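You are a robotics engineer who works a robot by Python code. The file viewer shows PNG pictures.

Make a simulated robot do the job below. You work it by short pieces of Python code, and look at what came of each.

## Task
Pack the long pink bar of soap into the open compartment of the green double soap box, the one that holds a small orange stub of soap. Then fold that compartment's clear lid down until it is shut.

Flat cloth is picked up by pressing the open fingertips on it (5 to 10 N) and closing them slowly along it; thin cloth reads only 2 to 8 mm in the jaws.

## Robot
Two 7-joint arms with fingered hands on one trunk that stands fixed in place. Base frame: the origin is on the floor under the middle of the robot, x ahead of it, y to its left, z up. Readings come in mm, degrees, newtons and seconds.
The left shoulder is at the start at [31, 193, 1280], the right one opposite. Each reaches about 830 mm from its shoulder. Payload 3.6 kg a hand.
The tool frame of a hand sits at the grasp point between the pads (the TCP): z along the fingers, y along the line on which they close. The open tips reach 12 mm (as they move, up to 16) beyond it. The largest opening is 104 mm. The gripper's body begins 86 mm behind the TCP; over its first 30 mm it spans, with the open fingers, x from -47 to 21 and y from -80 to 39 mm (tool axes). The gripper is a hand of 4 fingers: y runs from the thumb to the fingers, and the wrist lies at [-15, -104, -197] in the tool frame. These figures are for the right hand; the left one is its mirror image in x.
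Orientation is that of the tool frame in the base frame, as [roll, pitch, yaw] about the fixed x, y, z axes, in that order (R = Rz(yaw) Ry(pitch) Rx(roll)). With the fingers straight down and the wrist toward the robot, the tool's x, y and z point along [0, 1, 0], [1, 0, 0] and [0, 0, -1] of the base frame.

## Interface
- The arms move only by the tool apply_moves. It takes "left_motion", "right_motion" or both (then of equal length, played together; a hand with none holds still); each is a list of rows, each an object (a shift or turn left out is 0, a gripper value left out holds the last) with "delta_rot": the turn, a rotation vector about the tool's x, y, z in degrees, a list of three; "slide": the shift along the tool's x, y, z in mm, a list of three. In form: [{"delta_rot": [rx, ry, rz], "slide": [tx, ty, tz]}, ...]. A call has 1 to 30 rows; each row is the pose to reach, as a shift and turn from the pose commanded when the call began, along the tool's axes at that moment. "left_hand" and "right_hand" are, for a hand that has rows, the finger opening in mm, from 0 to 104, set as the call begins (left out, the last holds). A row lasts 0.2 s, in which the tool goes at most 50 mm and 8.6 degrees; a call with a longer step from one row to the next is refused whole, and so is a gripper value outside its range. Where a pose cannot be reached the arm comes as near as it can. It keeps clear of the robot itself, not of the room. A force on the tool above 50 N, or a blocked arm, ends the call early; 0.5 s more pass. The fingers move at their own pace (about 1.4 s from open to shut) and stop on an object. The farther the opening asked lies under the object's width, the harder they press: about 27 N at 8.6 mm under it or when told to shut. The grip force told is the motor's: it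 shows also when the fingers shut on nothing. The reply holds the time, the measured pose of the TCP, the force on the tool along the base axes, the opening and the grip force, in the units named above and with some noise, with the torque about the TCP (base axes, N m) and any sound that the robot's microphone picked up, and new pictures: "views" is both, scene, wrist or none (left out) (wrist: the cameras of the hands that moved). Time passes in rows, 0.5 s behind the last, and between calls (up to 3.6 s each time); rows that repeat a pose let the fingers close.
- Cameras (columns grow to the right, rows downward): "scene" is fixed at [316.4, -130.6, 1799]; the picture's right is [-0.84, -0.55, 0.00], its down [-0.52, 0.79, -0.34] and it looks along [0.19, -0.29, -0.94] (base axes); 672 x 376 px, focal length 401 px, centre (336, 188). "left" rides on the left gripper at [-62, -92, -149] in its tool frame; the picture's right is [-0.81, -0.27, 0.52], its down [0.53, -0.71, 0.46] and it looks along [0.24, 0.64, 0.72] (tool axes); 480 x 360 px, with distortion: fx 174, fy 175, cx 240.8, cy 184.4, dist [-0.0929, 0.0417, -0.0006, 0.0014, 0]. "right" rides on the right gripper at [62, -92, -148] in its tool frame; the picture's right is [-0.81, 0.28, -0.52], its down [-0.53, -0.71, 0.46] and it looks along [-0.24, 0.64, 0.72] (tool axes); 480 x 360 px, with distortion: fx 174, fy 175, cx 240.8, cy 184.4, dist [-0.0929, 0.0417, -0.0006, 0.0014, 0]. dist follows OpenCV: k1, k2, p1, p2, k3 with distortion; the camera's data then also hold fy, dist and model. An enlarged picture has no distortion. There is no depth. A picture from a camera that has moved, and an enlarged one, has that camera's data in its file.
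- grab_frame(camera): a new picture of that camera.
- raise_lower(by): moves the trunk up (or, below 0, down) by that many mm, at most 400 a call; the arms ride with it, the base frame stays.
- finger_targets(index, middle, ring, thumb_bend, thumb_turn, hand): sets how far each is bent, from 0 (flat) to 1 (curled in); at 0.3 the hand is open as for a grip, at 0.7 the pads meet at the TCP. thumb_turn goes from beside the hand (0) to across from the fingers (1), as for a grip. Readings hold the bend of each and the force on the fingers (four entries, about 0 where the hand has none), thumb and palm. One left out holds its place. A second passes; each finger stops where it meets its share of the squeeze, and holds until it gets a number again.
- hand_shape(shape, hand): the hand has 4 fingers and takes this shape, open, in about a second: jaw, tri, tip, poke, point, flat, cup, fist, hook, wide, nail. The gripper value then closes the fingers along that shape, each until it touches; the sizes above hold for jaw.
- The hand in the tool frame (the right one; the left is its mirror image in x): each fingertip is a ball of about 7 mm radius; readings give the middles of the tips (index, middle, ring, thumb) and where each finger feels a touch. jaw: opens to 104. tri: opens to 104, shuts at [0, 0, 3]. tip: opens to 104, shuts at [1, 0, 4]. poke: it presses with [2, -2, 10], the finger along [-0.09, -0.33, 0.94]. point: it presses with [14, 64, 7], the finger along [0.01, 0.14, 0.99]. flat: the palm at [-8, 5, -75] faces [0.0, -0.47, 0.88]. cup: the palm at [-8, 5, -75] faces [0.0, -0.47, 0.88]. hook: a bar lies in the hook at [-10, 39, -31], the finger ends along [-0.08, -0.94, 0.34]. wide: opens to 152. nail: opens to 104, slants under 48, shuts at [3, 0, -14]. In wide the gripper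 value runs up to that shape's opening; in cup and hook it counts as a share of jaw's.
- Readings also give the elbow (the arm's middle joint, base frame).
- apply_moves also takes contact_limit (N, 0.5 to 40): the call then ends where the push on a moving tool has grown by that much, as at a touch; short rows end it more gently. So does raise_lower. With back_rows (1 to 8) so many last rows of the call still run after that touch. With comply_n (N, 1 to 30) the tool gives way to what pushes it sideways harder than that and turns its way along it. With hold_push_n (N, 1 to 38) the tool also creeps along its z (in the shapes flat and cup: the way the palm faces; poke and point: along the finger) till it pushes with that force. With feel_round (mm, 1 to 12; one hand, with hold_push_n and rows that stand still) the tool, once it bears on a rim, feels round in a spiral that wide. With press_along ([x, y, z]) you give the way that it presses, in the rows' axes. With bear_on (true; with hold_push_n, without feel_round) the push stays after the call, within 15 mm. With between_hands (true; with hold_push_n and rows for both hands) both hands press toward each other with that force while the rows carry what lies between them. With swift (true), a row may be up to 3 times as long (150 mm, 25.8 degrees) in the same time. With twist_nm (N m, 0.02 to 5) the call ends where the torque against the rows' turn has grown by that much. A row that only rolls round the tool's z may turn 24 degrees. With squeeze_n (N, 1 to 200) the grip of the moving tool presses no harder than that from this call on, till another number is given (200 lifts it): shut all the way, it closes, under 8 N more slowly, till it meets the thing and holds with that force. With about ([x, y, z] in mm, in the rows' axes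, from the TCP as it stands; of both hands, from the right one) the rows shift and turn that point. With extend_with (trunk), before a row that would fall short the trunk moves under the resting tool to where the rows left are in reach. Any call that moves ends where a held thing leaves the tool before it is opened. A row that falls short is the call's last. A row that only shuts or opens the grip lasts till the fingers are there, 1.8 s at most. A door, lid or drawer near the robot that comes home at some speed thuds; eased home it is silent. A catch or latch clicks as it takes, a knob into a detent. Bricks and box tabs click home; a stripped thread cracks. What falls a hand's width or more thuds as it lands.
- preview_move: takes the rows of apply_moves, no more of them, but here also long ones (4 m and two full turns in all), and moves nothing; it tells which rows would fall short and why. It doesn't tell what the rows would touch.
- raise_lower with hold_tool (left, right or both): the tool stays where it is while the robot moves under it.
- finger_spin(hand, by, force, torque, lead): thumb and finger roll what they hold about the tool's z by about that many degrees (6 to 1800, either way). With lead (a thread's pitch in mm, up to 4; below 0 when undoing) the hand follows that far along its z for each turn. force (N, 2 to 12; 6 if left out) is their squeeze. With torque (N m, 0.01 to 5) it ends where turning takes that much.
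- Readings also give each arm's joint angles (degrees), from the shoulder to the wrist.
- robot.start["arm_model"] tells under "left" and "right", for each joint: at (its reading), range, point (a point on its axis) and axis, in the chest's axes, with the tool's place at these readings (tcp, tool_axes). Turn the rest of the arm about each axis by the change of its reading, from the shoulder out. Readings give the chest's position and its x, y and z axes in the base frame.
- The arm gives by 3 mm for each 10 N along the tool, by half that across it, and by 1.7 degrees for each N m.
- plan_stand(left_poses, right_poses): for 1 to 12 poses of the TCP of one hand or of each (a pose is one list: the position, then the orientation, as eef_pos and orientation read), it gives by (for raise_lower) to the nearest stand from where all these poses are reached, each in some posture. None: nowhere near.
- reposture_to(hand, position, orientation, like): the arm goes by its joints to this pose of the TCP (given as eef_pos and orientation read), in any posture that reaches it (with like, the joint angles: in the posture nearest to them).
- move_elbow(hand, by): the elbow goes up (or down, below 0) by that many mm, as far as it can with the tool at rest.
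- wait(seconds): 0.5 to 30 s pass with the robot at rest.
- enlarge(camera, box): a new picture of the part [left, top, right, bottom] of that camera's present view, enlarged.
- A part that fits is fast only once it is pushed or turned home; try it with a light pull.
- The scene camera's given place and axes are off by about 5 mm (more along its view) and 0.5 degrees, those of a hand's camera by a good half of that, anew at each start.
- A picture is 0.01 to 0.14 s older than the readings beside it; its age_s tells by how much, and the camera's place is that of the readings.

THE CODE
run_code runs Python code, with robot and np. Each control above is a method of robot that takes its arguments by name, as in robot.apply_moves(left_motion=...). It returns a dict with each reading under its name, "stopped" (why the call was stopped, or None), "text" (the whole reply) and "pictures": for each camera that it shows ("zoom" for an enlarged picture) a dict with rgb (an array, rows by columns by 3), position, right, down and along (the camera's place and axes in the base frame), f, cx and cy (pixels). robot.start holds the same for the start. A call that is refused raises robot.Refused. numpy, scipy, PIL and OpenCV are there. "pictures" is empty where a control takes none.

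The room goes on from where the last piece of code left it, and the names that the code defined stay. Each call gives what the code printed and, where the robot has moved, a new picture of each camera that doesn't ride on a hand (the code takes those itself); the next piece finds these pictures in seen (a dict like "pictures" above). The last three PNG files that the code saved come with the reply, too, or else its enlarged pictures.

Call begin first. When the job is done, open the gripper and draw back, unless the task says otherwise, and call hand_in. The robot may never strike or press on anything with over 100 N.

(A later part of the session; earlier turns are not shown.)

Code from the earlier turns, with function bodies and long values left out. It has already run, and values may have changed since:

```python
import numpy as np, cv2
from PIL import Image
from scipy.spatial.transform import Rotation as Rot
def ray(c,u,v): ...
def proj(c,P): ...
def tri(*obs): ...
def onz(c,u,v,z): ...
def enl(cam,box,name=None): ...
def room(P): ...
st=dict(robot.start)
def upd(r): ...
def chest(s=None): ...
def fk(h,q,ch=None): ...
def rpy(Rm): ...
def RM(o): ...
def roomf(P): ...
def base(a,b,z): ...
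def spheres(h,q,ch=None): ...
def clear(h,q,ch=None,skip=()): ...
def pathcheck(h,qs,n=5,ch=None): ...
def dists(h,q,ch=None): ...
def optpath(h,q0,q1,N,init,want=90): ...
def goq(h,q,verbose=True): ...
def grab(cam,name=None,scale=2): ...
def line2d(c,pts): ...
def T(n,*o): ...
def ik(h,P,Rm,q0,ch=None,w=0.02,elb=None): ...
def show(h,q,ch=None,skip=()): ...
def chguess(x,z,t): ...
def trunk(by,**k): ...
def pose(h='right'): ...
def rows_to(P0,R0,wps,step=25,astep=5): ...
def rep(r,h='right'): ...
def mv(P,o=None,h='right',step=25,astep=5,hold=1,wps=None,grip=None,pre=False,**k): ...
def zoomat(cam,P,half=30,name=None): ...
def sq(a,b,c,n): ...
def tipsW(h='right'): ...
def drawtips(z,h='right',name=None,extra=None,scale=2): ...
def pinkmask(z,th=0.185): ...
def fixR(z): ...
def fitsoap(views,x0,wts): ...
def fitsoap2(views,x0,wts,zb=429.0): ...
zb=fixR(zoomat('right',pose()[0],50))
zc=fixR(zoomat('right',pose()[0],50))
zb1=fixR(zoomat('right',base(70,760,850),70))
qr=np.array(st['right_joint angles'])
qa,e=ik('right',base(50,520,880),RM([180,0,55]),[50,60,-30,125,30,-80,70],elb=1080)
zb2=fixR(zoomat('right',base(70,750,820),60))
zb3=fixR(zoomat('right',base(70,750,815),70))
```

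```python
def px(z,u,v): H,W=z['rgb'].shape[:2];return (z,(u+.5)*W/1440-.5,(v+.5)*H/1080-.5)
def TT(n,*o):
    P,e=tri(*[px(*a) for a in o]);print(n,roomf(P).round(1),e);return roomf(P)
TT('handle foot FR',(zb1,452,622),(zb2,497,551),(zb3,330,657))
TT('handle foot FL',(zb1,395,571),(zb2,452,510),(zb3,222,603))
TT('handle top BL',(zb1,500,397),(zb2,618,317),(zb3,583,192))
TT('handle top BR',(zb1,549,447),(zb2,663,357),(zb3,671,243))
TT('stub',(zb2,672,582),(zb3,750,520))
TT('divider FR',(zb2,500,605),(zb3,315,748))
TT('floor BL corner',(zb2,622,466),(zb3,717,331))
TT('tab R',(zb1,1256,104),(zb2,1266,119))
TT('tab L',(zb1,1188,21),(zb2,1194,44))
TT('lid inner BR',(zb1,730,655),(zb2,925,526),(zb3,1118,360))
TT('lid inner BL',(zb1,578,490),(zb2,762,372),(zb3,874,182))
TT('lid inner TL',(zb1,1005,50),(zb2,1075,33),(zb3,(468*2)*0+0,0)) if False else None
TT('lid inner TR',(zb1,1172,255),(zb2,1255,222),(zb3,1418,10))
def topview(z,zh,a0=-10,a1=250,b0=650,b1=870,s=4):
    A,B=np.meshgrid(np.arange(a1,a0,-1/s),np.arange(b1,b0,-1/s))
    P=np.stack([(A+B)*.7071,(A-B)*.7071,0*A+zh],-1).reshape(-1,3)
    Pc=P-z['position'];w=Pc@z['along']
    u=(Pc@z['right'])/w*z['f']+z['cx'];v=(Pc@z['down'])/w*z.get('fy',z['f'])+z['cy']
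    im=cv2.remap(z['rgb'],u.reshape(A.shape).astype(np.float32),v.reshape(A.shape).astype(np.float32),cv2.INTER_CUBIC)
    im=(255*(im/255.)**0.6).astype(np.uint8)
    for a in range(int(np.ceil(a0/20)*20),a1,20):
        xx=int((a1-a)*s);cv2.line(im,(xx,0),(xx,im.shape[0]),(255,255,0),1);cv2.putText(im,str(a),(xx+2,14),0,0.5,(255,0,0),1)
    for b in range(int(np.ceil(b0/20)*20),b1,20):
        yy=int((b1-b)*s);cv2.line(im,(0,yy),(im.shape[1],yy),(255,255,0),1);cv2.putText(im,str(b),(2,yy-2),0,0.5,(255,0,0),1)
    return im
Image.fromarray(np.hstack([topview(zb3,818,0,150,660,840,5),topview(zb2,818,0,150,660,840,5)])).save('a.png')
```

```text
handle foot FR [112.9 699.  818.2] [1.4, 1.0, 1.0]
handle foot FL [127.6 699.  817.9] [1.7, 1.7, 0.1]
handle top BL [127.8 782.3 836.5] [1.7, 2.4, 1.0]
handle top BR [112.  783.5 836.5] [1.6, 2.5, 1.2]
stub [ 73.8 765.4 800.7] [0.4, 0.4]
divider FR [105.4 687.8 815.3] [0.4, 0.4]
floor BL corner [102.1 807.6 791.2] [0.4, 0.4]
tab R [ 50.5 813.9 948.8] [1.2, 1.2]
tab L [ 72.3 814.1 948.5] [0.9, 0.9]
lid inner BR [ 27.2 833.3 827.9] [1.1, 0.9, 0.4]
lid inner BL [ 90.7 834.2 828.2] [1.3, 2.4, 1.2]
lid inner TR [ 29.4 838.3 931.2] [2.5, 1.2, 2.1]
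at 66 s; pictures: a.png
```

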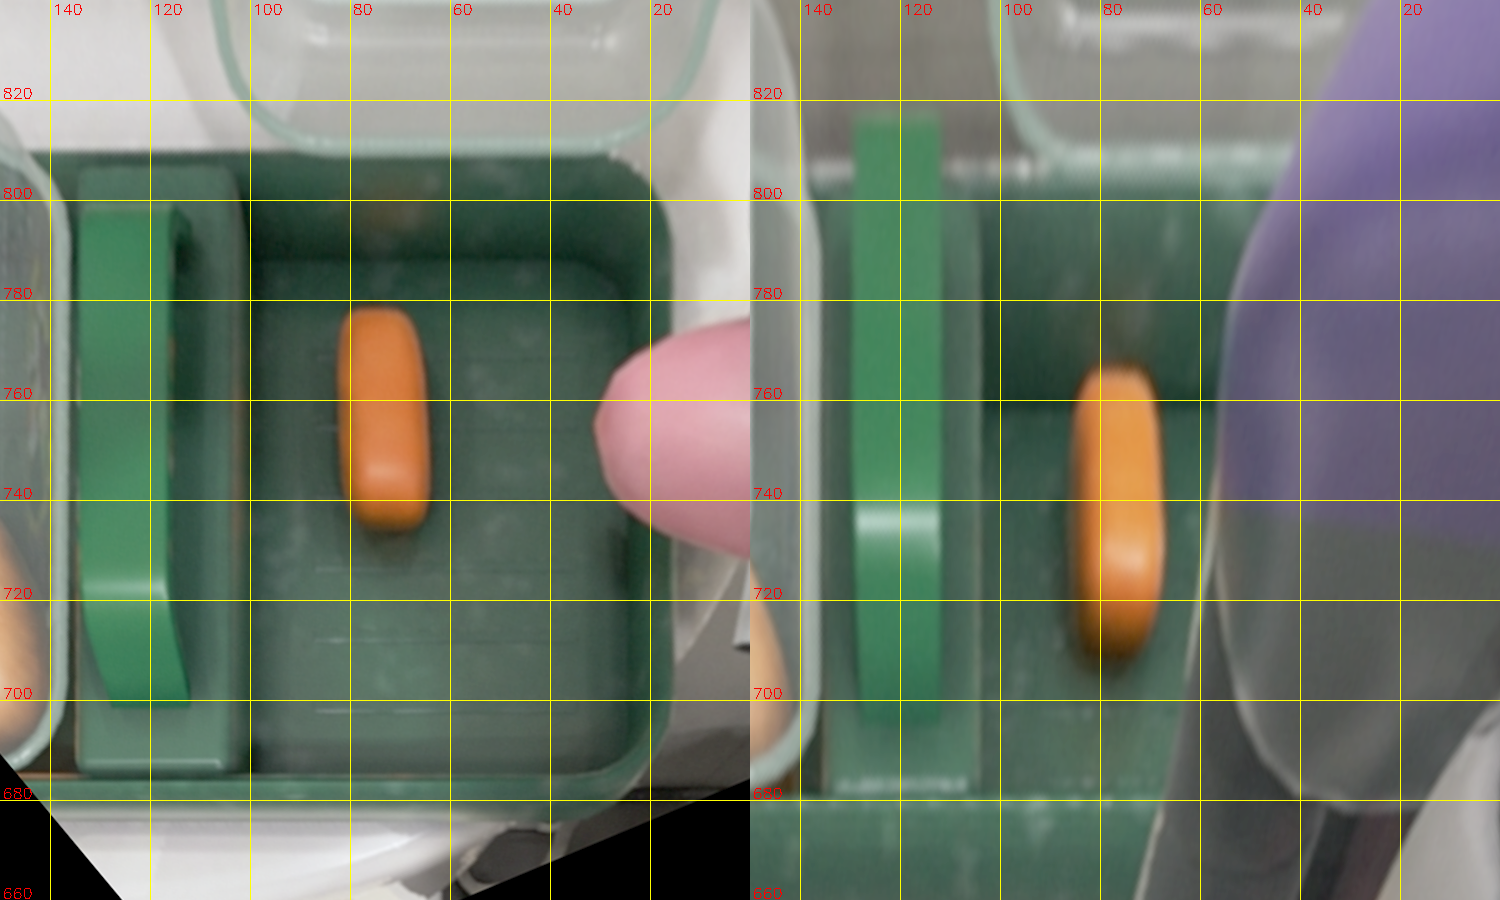

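```python
r=mv(None,wps=[(base(40,715,870),RM([180,0,66])),(base(55.5,720.5,845),RM([180,0,88]))],step=8,astep=4,hold=2);show('right',st['right_joint angles'],None,('cistern',))
print(st['right_fingertips'],st.get('right_touch'))
def boxlines(z,im,scale=2):
    def rr(a0,a1,b0,b1,zh,rad=14):
        pts=[(a1,b1),(a1,b0)]+[(a0+rad-rad*np.sin(t),b0+rad-rad*np.cos(t)) for t in np.linspace(0,np.pi/2,6)]+[(a0+rad-rad*np.cos(t),b1-rad+rad*np.sin(t)) for t in np.linspace(0,np.pi/2,6)]
        return np.array([base(a,b,zh) for a,b in pts])
    for zh,col in ((816,(255,255,0)),(791,(0,255,255))):
        cv2.polylines(im,[((proj(z,rr(18.5,103,686,808,zh))+.5)*scale).astype(np.int32)],True,col,1)
    return im
zh1=fixR(zoomat('right',base(60,730,825),72))
Image.fromarray(boxlines(zh1,drawtips(zh1,scale=3),3)).save('a.png')
zs5=zoomat('scene',base(60,740,825),35,'c.png')
print(roomf(tipsW()).round(1))
```

```text
t 69.3 stop: None pos [548.3, -470.0, 844.8] [ 55.4 720.  844.8] [-180.0, -0.1, 88.1] F [0.3, 0.7, -0.9] open 18.6 gf 6.6 ff [3.2, 3.5, 0.0, 0.0, 6.4, 0.0] {}
[ 48.  44.   8.  83.  46. -73.  -8.] elb [-168.  414.  965.] wr [ -26.  655. 1042.] tcp [ 57. 720. 845.] [(42, 'bag', 'fing'), (64, 'basket', 'fore'), (70, 'rack', 'palm')] self 211
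[[8.9, 15.4, 3.3], [-9.0, 14.1, 4.6], [-25.0, -3.9, -64.5], [0.2, -21.0, 2.7]] [[8.6, 10.1, 2.7], [-8.4, 8.9, 3.8], None, [1.0, -15.1, 3.6]]
[[ 72.4 725.2 841.5]
 [ 58.4 736.5 840.2]
 [ 34.4 734.4 909.3]
 [ 41.2 704.6 842.1]]
at 69 s; pictures: scene, a.png, c.png
```

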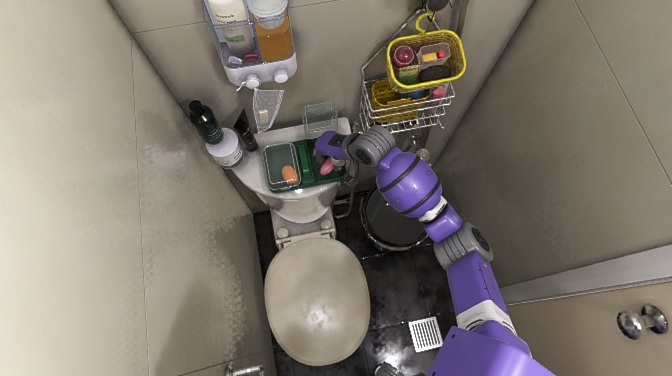

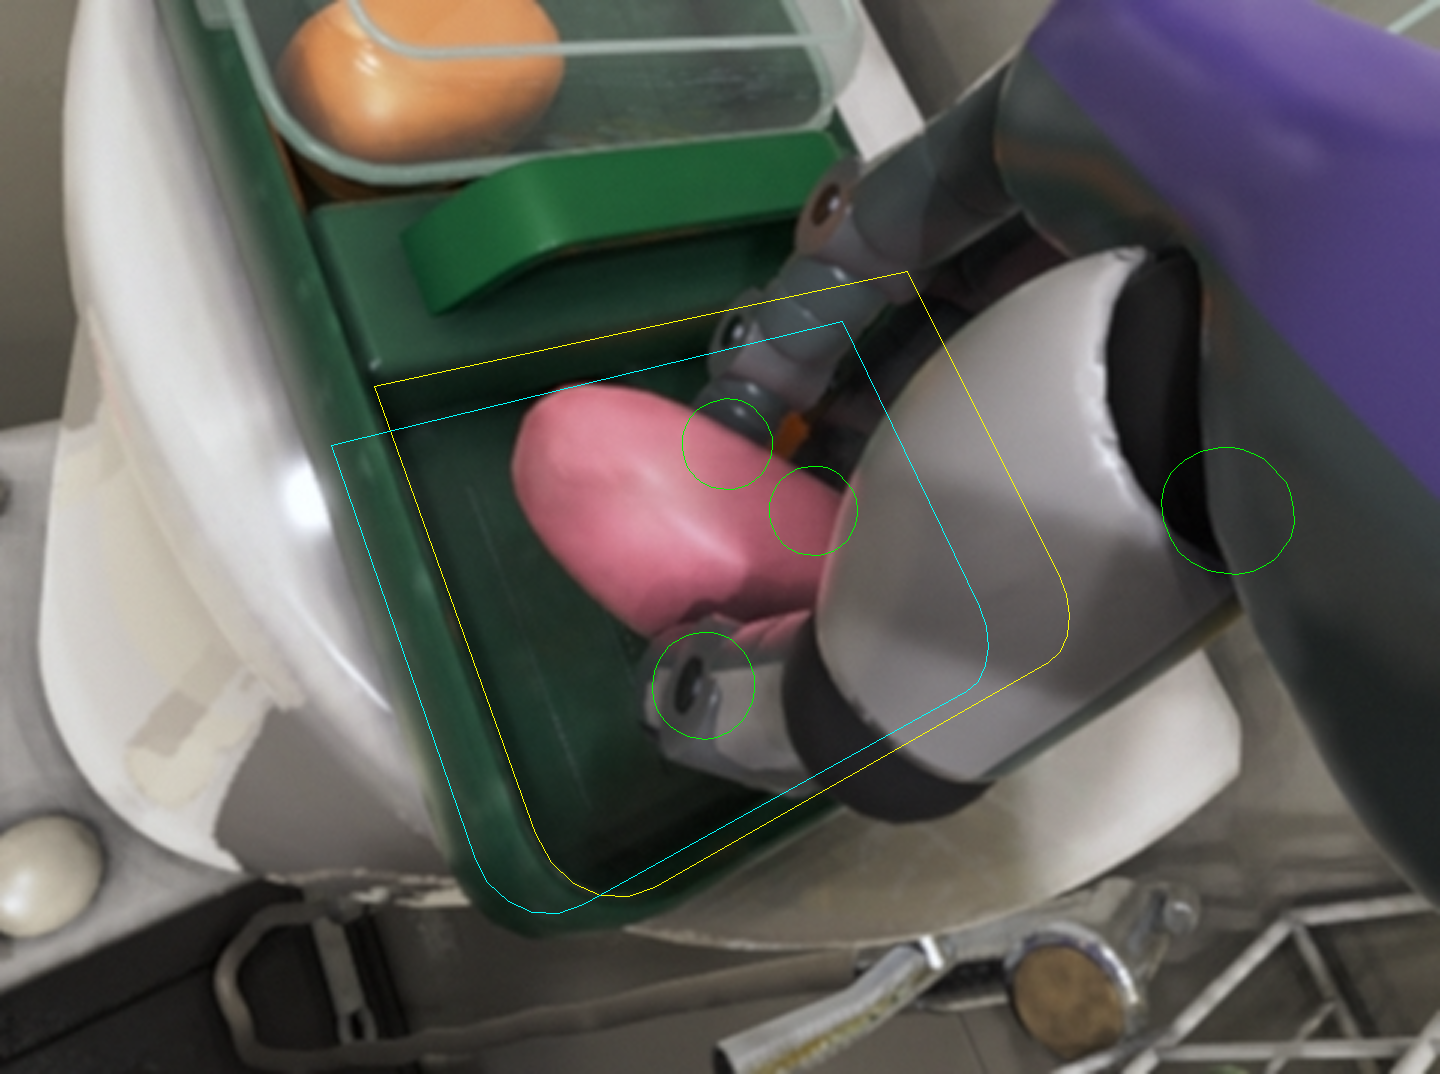

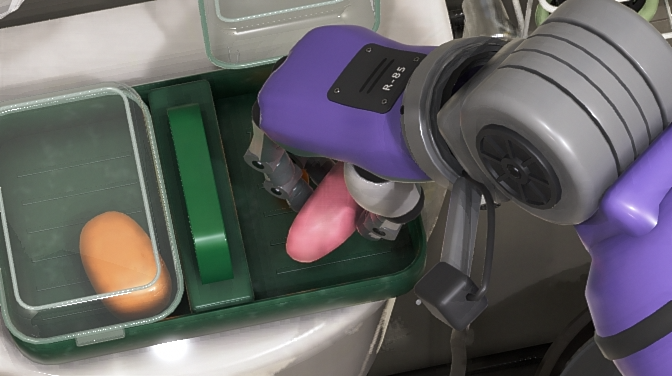

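```python
r=mv(base(56,721.5,820),[180,0,88],step=3,hold=1,contact_limit=2.0)
zh2=fixR(zoomat('right',base(60,720,815),60))
zs5=zoomat('scene',base(55,725,815),31)
Image.fromarray(boxlines(zh2,drawtips(zh2,scale=3),3)).save('a.png')
Image.fromarray(zs5['rgb']).resize((1344,752),Image.LANCZOS).save('c.png')
print(roomf(tipsW()).round(1),st.get('right_touch'))
```

```text
t 71.5 stop: None pos [550.6, -469.1, 820.9] [ 57.6 721.  820.9] [179.9, -0.2, 88.0] F [0.4, 0.5, -0.7] open 18.7 gf 7.0 ff [3.1, 3.3, 0.0, 0.0, 6.3, 0.0] {}
[[ 74.2 726.6 816.5]
 [ 60.7 737.5 816.3]
 [ 36.4 735.3 885.3]
 [ 43.5 705.5 818.2]] [[9.2, 9.8, 2.5], [-8.5, 9.8, 4.0], None, [0.2, -15.2, 2.8]]
at 72 s; pictures: scene, a.png, c.png
```

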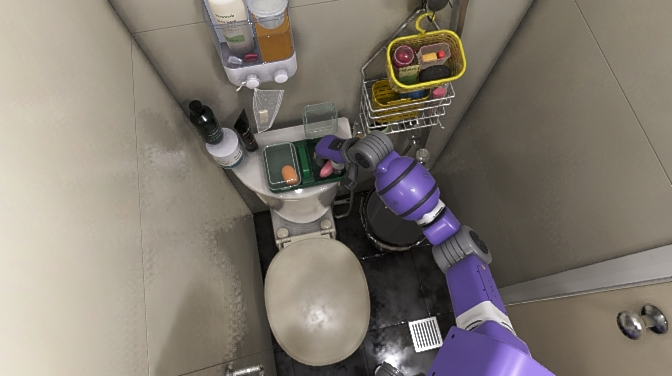

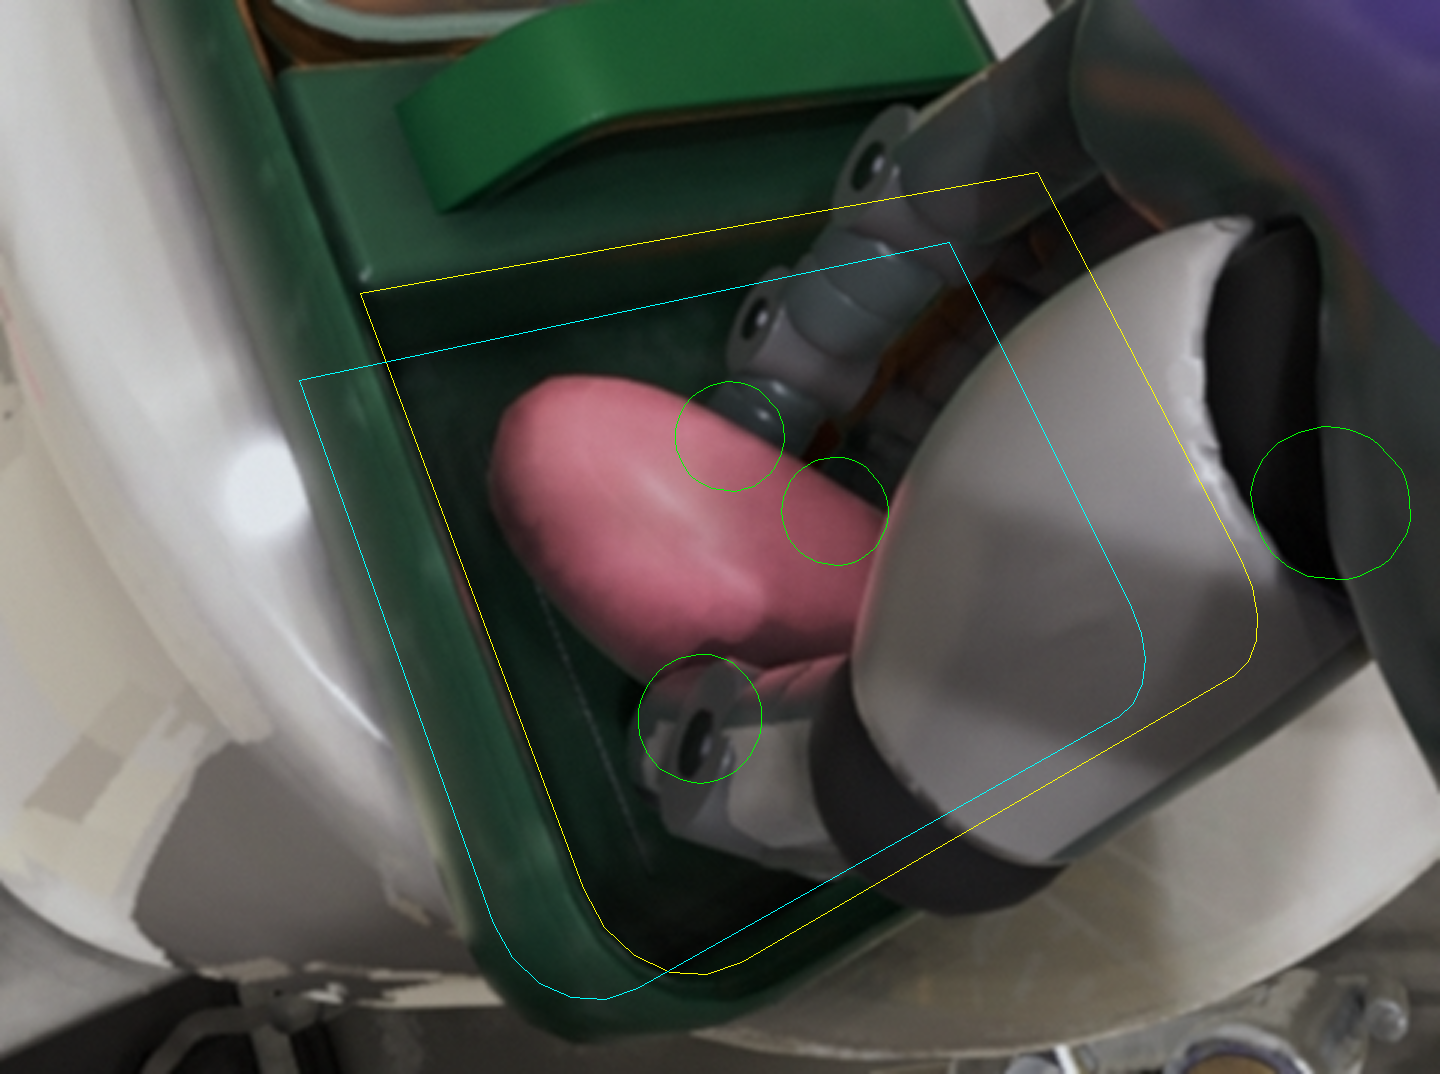

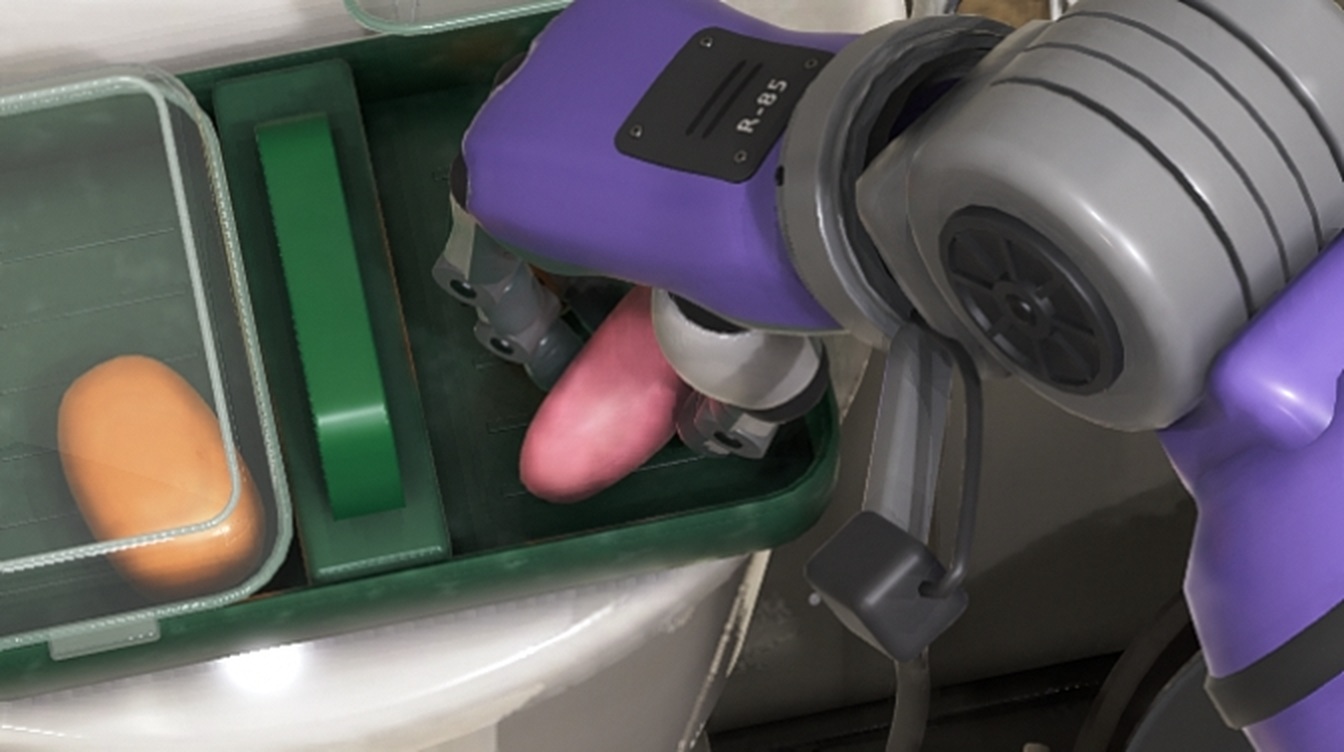

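```python
r=mv(None,wps=[(base(55,719.5,816),RM([180,0,88])),(base(55,719.5,799),RM([180,0,88]))],step=1.2,hold=0,contact_limit=1.8)
zh2=fixR(zoomat('right',base(60,720,808),60))
zs5=zoomat('scene',base(55,725,815),31)
Image.fromarray(boxlines(zh2,drawtips(zh2,scale=3),3)).save('a.png')
Image.fromarray(zs5['rgb']).resize((1344,752),Image.LANCZOS).save('c.png')
print(roomf(tipsW()).round(1),st.get('right_touch'))
```

```text
t 75.2 stop: stopped in row 16 (right hand): the force on the tool changed by as much as was asked; the commanded pose now lies on the row's line, as far along as the tool got pos [546.5, -473.0, 804.4] [ 52.  720.9 804.4] [-179.9, 0.0, 87.9] F [-0.2, -0.3, 0.9] open 19.5 gf 7.1 ff [3.1, 3.6, 0.0, 0.0, 6.6, 0.0] {}
[[ 68.5 726.4 799.9]
 [ 56.2 737.9 800.5]
 [ 31.1 735.1 868.9]
 [ 37.8 705.4 801.7]] [[8.6, 10.4, 2.9], [-8.7, 8.5, 4.0], None, [0.0, -14.5, 3.2]]
at 75 s; pictures: scene, a.png, c.png
```

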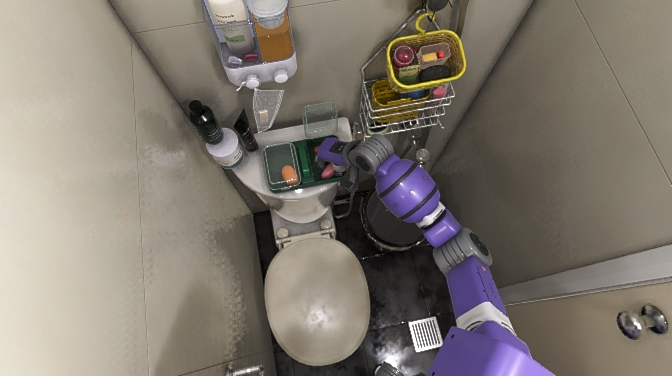

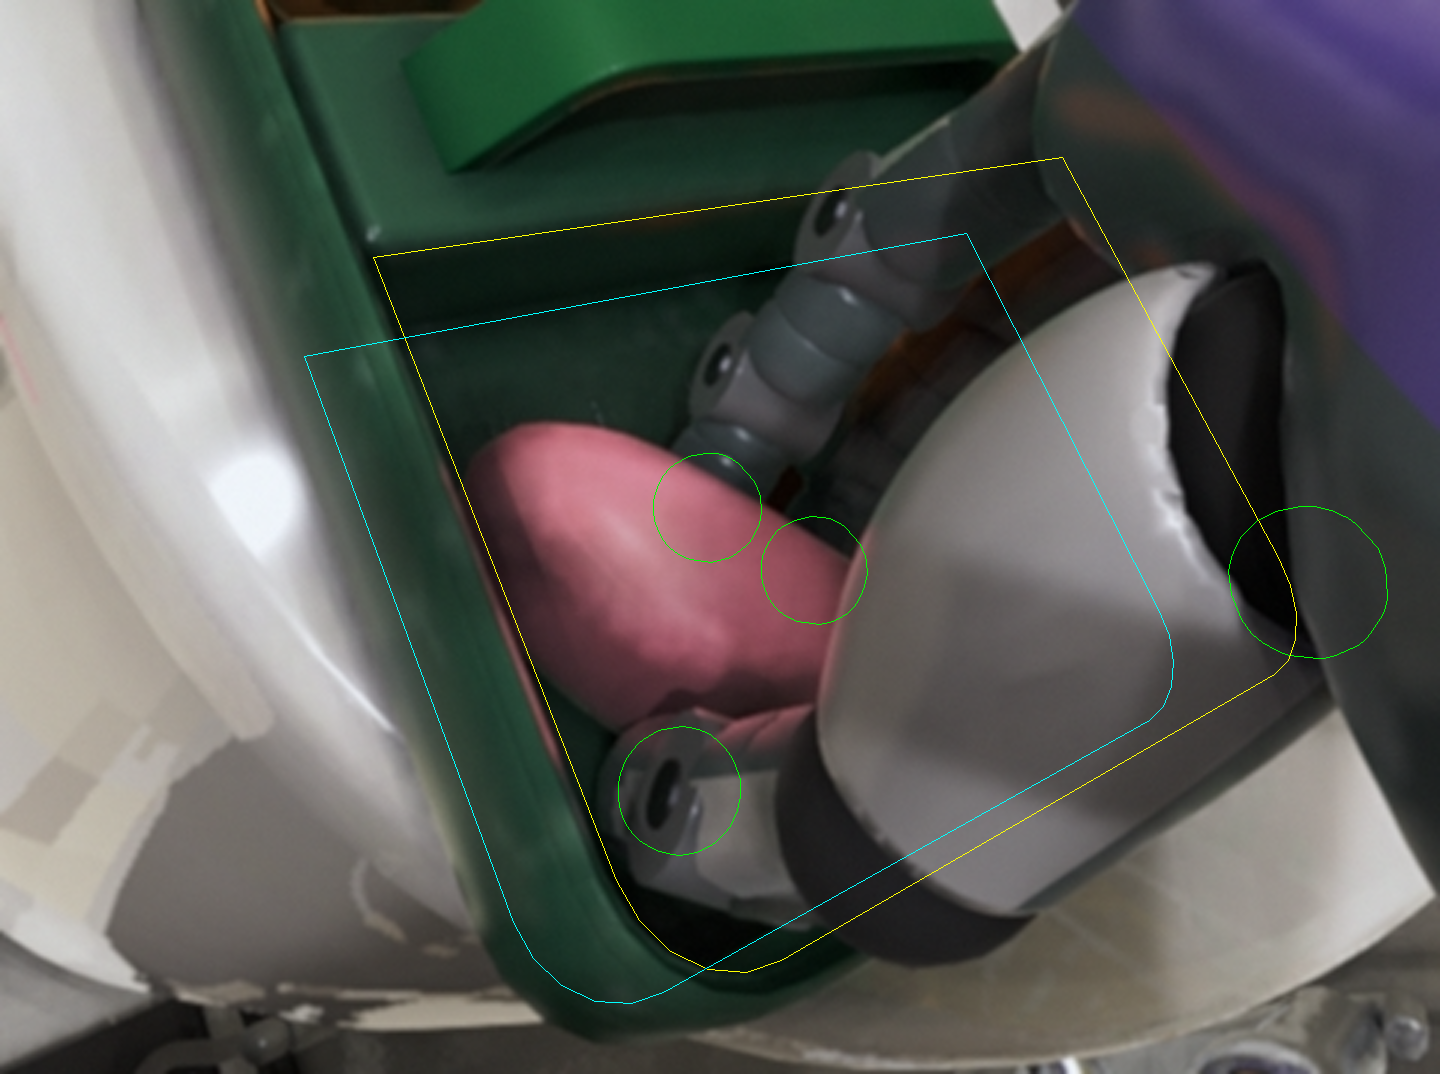

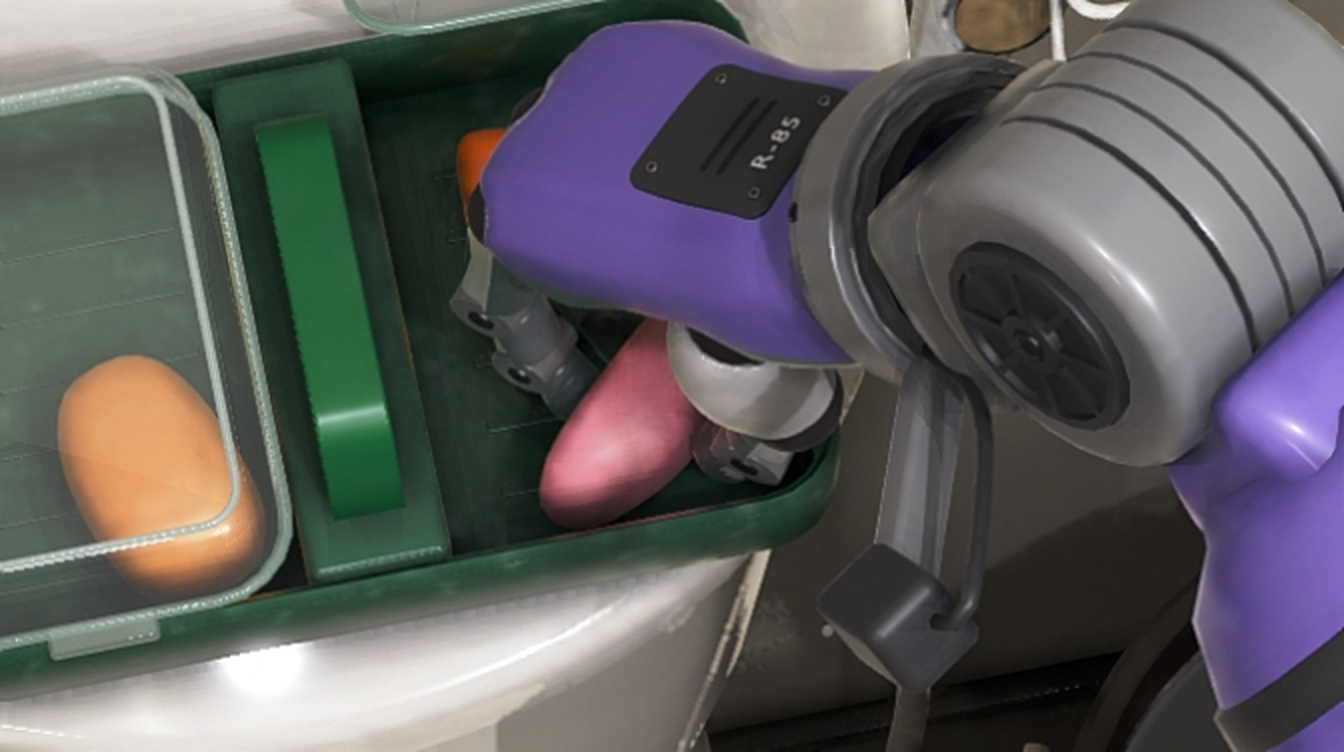

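```python
r=upd(robot.apply_moves(right_motion=[{'slide':[0,0.5,-1]}]*5,right_hand=29));rep(r);print(r['right_fingertips'],r.get('right_touch'))
zh2=fixR(zoomat('right',base(60,720,808),60))
zs5=zoomat('scene',base(55,725,815),31)
Image.fromarray(drawtips(zh2,scale=2)).save('a.png')
Image.fromarray(zs5['rgb']).resize((1344,752),Image.LANCZOS).save('c.png')
```

```text
t 76.5 stop: None pos [548.0, -471.0, 808.0] [ 54.4 720.5 808. ] [180.0, 0.0, 87.9] F [1.2, -0.4, 0.6] open 27.8 gf 0.2 ff [0.1, 0.2, 0.0, 0.1, 1.3, 0.1] {}
[[7.3, 20.4, 4.2], [-8.7, 19.2, 5.2], [-25.0, -3.9, -64.5], [0.3, -25.3, 2.8]] [None, None, None, [0.5, -38.3, -7.6]]
at 77 s; pictures: scene, a.png, c.png
```

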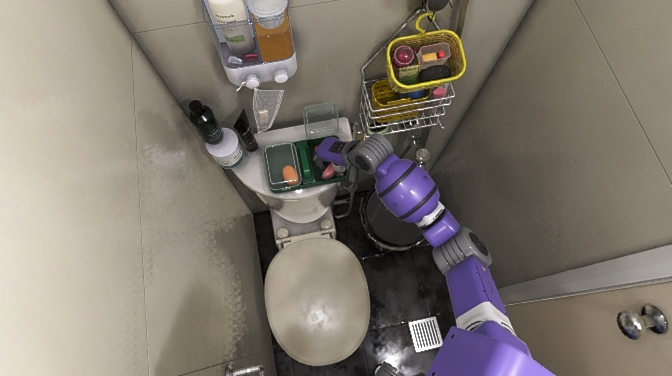

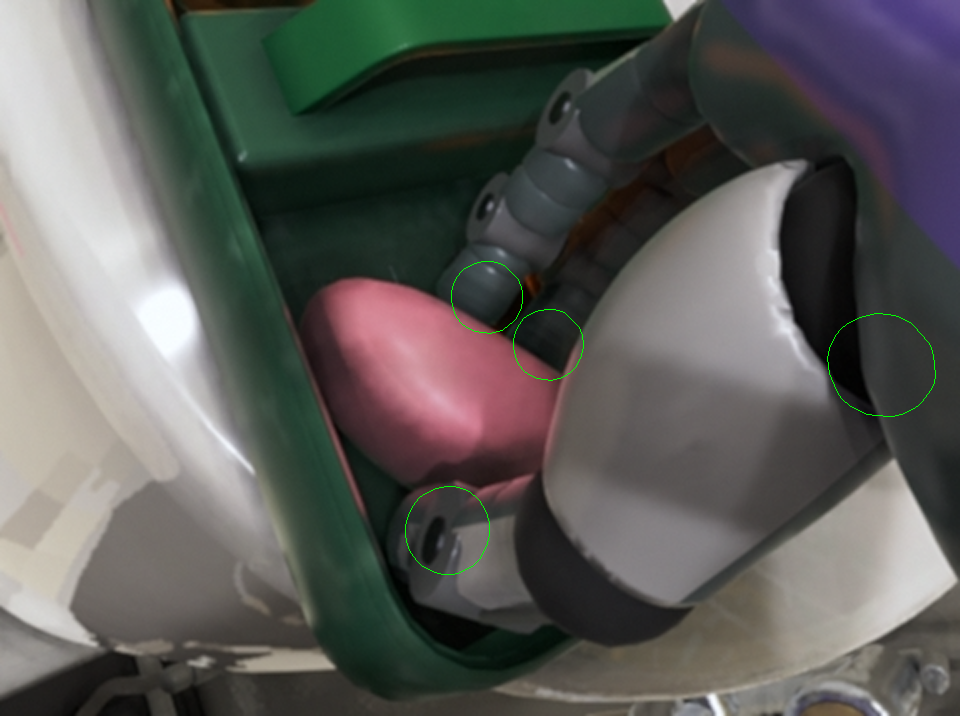

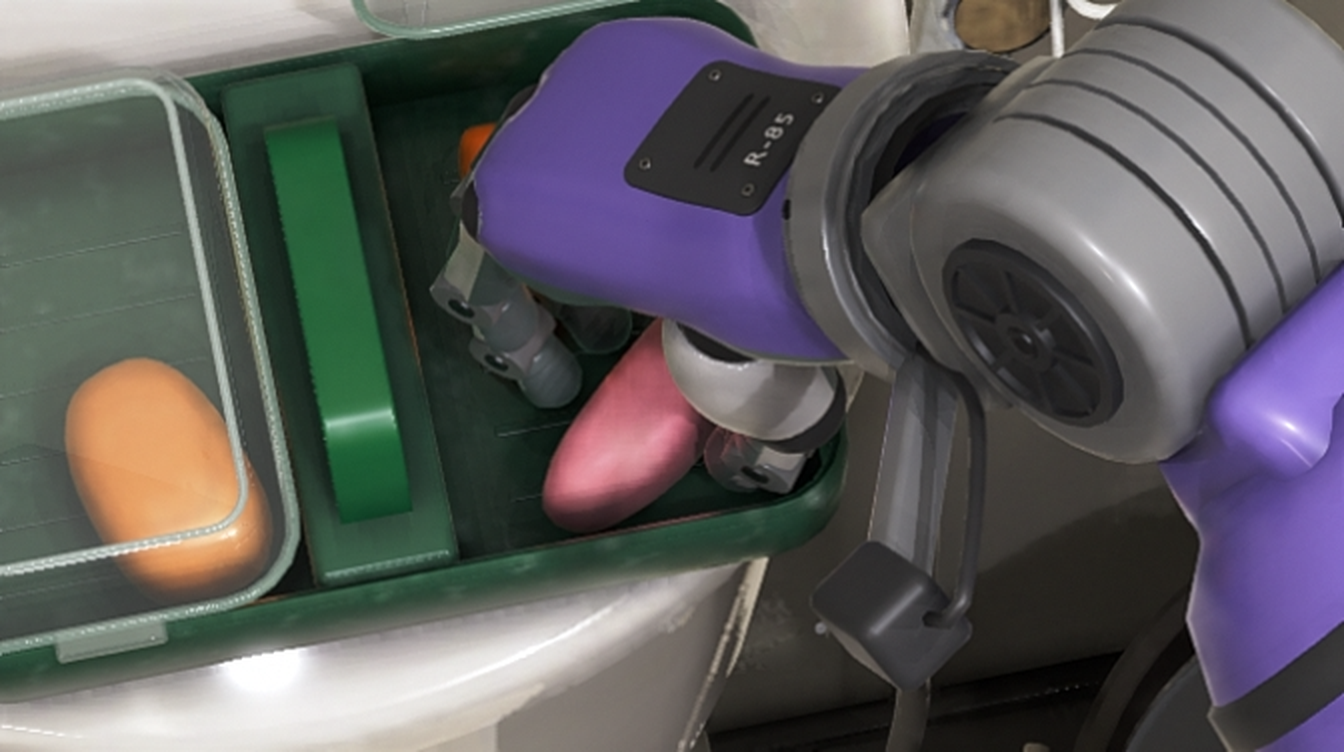

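```python
P0,R0=pose()
r=mv(None,wps=[(P0+[0,0,5]+R0[:,1]*0.7,R0),(P0+[0,0,28]+R0[:,1]*0.7,R0)],step=2.5,hold=0)
r=mv(None,wps=[(base(50,715,870),R0),(base(15,700,900),RM([180,0,50]))],step=10,astep=5,hold=2);show('right',st['right_joint angles'])
zb4=fixR(zoomat('right',base(70,760,850),85));Image.fromarray(zb4['rgb']).resize((1440,1080),Image.LANCZOS).save('a.png')
zs6=zoomat('scene',base(70,760,840),42);Image.fromarray(zs6['rgb']).resize((1344,752),Image.LANCZOS).save('c.png')
```

```text
t 79.6 stop: None pos [547.4, -471.3, 834.1] [ 53.8 720.3 834.1] [180.0, 0.0, 87.9] F [0.6, 0.2, 0.1] open 30.0 gf 0.0 ff [0.0, 0.0, 0.0, 0.0, 0.1, 0.0] {}
t 82.5 stop: None pos [505.6, -484.3, 902.2] [ 15.1 700.  902.2] [179.8, 0.0, 50.0] F [-0.5, 0.4, 0.1] open 30.0 gf 0.0 ff [0.0, 0.0, 0.0, 0.0, 0.0, 0.1] {}
[ 45.  43.  11. 102.  22. -93.  33.] elb [-174.  406.  959.] wr [  -9.  598. 1099.] tcp [ 15. 701. 902.] [(45, 'rack', 'fing'), (64, 'basket', 'palm'), (112, 'bag', 'fing')] self 208
at 83 s; pictures: scene, a.png, c.png
```

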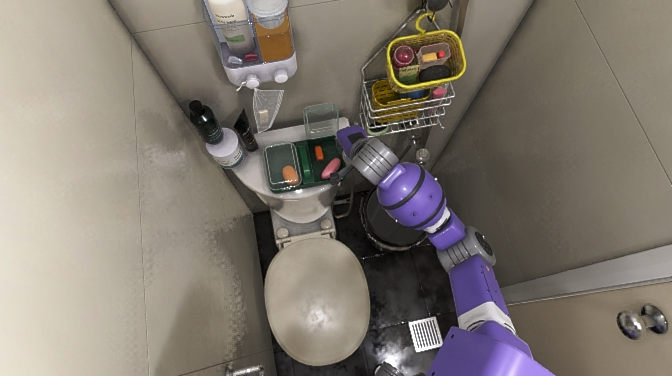

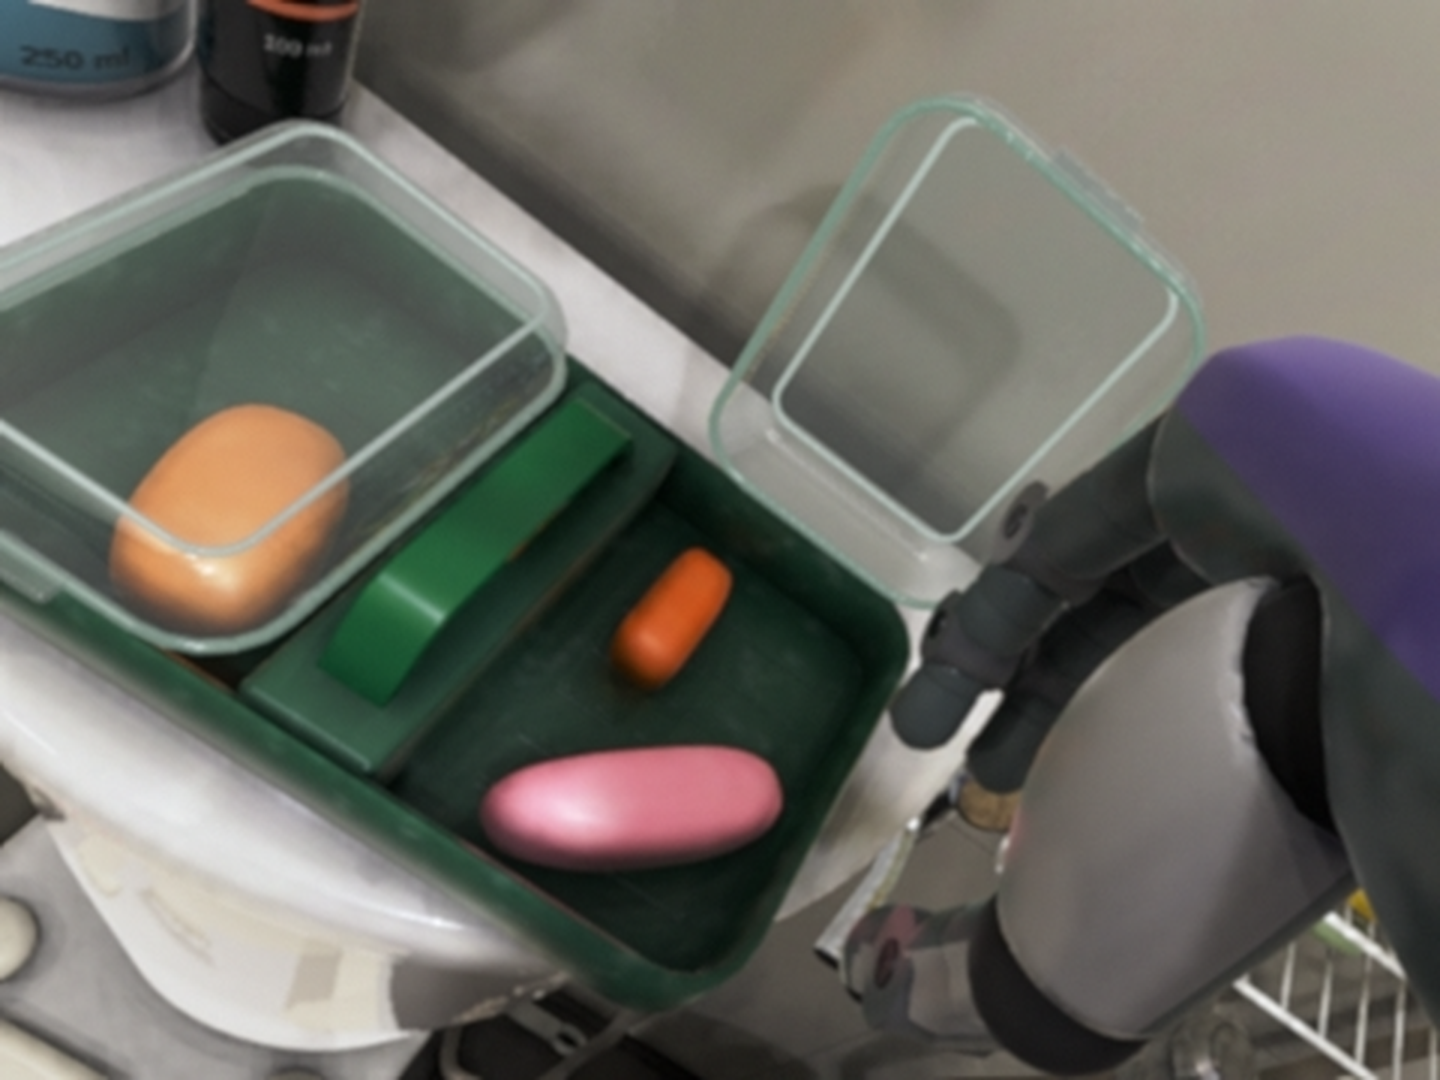

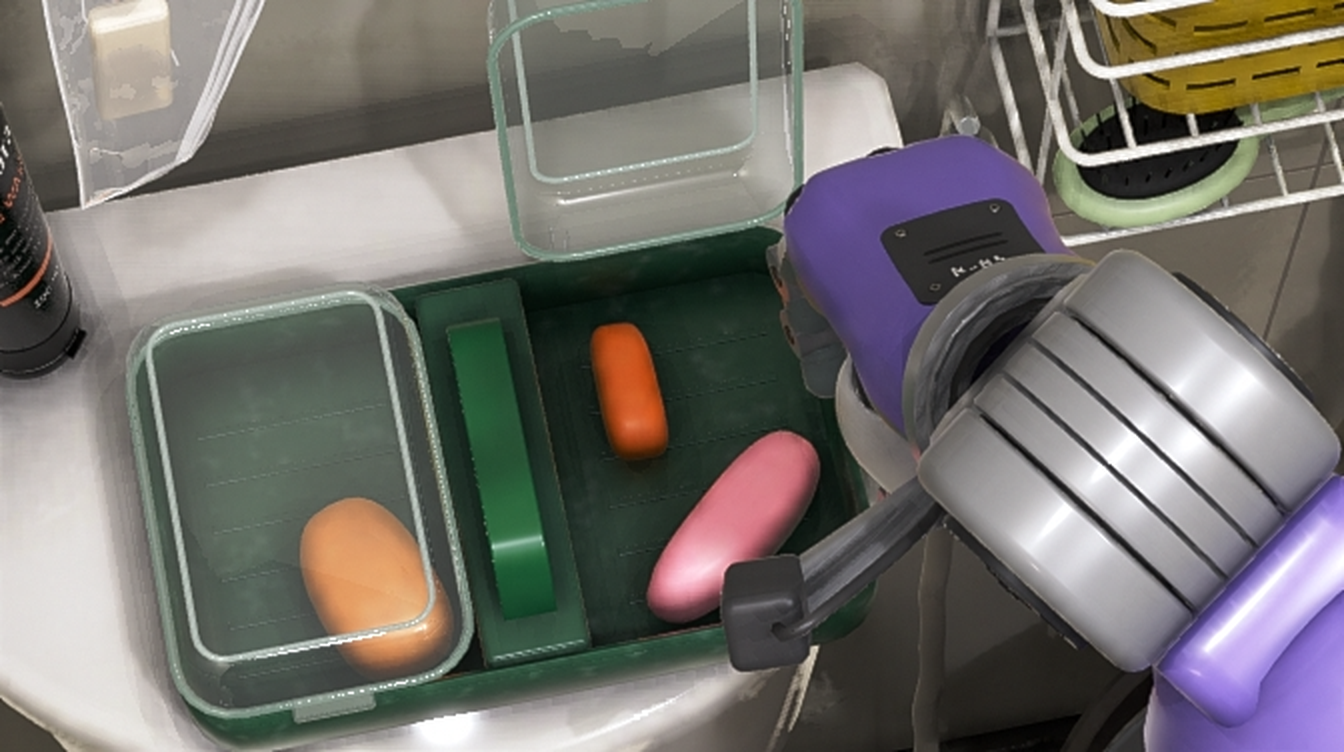

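```python
ah=np.array([.70711,.70711,0]);bh=np.array([.70711,-.70711,0]);zh_=np.array([0,0,1.])
def Rphi(phi,dyaw=0):
    p=np.radians(phi);Rm=np.stack([ah,bh*np.cos(p)+zh_*np.sin(p),-zh_*np.cos(p)+bh*np.sin(p)],1)
    return Rot.from_euler('z',dyaw,degrees=True).as_matrix()@Rm
HB,HZ,AC=807.5,817,55
def lidpt(th,s,h,a=None):
    t=np.radians(th);return base(AC if a is None else a,HB-s*np.cos(t)+h*np.sin(t),HZ+s*np.sin(t)+h*np.cos(t))
for p in [(1060,152),(1142,220)]:
    print('tab',roomf(onz(*px(zb4,*p),948.6)).round(1))
print('handle foot FR',roomf(onz(*px(zb4,387,705),818.2)).round(1),'top BR',roomf(onz(*px(zb4,630,440),836.5)).round(1))
print('lid inner BR',roomf(onz(*px(zb4,948,538),827.9)).round(1),'BL',roomf(onz(*px(zb4,778,408),828.2)).round(1))
q=np.array(st['right_joint angles'])
for P,Rm in [(base(45,720,975),Rphi(15)),(base(55,822,972),Rphi(15))]+[(lidpt(th,112,12),Rphi(15+(92-th)*0.6)) for th in (92,75,60,45,30,15)]:
    q,e=ik('right',P,Rm,q);print(round(e,1),end=' ');show('right',q,None,('cistern',))
print(mv(None,wps=[(base(45,720,975),Rphi(15)),(base(55,822,972),Rphi(15))],step=12,pre=True))
```

```text
tab [ 68.4 818.  948.6]
tab [ 46.3 819.7 948.6]
handle foot FR [110.7 697.6 818.2] top BR [110.  780.6 836.5]
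lid inner BR [ 24.6 832.1 827.9] BL [ 88.1 830.8 828.2]
0.0 [ 52.  42.   5. 108.   8. -94.  40.] elb [-152.  421.  967.] wr [  30.  568. 1138.] tcp [ 45. 720. 975.] [(52, 'disp', 'fing'), (85, 'basket', 'fing'), (86, 'bag', 'fing')] self 212
0.0 [ 69.  41.  -1.  79.   7. -78.  32.] elb [-105.  456. 1005.] wr [  40.  670. 1135.] tcp [ 55. 822. 972.] [(10, 'Bwall', 'fing'), (13, 'disp', 'palm'), (58, 'bag', 'palm')] self 219
0.0 [ 65.  40.  -1.  77.   6. -72.  34.] elb [-108.  445.  989.] wr [  40.  671. 1092.] tcp [ 55. 823. 929.] [(9, 'Bwall', 'fing'), (22, 'disp', 'palm'), (58, 'bag', 'palm')] self 215
0.0 [ 51.  38.   2.  93.  -3. -70.  42.] elb [-137.  411.  952.] wr [  40.  612. 1062.] tcp [ 55. 790. 928.] [(51, 'Bwall', 'fing'), (51, 'disp', 'fing'), (70, 'bag', 'fing')] self 203
0.0 [ 41.  36.   4. 102. -15. -65.  50.] elb [-155.  376.  924.] wr [  40.  565. 1024.] tcp [ 55. 762. 920.] [(60, 'disp', 'fing'), (71, 'bag', 'fing'), (74, 'rack', 'fing')] self 187
0.0 [ 33.  31.   4. 106. -31. -58.  59.] elb [-166.  337.  901.] wr [ 40. 526. 977.] tcp [ 55. 737. 905.] [(80, 'bag', 'fing'), (81, 'rack', 'fing'), (84, 'disp', 'fing')] self 165
0.0 [ 27.  27.   2. 105. -51. -51.  74.] elb [-172.  302.  886.] wr [ 40. 497. 922.] tcp [ 55. 716. 883.] [(95, 'rack', 'fing'), (96, 'bag', 'fing'), (116, 'disp', 'fing')] self 144
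0.0 [ 24.  27.  -4.  98. -74. -52.  95.] elb [-178.  290.  884.] wr [ 40. 479. 861.] tcp [ 55. 702. 858.] [(111, 'bag', 'fing'), (111, 'rack', 'fing'), (138, 'basket', 'fing')] self 138
every row is in reach
right fingertips at the last pose, as now bent (base frame): [[643.0, -551.0, 971.0], [631.0, -564.0, 972.0], [589.0, -545.0, 1021.0], [606.0, -527.0, 961.0]]
at 83 s; pictures: scene
```

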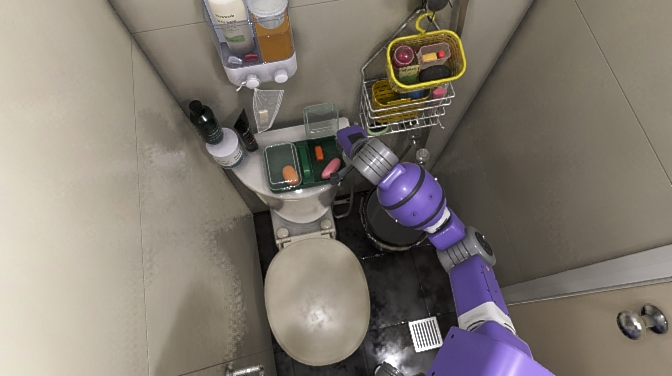

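```python
HB=806.5;AC=53
r=mv(base(45,730,972),Rphi(17),step=14,astep=4,hold=1,grip=42)
zl1=fixR(zoomat('right',base(58,820,920),60))
r=mv(base(53,790,970),Rphi(17),step=5,hold=1,contact_limit=3)
zl2=fixR(zoomat('right',base(58,820,935),60))
ex=[lidpt(92,126,0,a) for a in (30,45,58,70,85)]+[lidpt(92,118,24,a) for a in (30,45,58,70,85)]
Image.fromarray(drawtips(zl2,extra=ex,scale=3)).save('a.png')
im=cv2.resize(zl1['rgb'],None,fx=3,fy=3,interpolation=cv2.INTER_CUBIC)
for p in ex: cv2.circle(im,tuple(((proj(zl1,p)[0]+.5)*3).astype(int).tolist()),3,(255,255,0),-1)
Image.fromarray(im).save('b.png')
zs7=zoomat('scene',base(70,800,1000),70,'c.png')
print(st['right_fingertips']);show('right',st['right_joint angles'],None,('cistern',))
```

```text
t 84.1 stop: None pos [550.0, -484.3, 971.0] [ 46.5 731.4 971. ] [163.1, 0.1, 44.9] F [-0.3, -0.4, 0.4] open 41.5 gf 0.2 ff [0.0, 0.1, 0.0, 0.0, 0.1, 0.0] {}
t 86.9 stop: None pos [595.7, -520.7, 968.3] [ 53.  789.4 968.3] [163.3, 0.1, 45.0] F [-0.2, 0.4, -0.5] open 41.5 gf 0.1 ff [0.0, 0.0, 0.0, 0.0, 0.0, 0.0] {}
[[9.9, 27.9, 4.2], [-9.0, 28.6, 4.4], [-24.7, -6.6, -55.6], [0.0, -27.8, 2.5]]
[ 62.  42.   0.  90.   7. -82.  36.] elb [-126.  441.  986.] wr [  38.  633. 1128.] tcp [ 52. 790. 969.] [(30, 'disp', 'fing'), (44, 'Bwall', 'fing'), (69, 'bag', 'palm')] self 216
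at 87 s; pictures: scene, a.png, b.png, c.png
```

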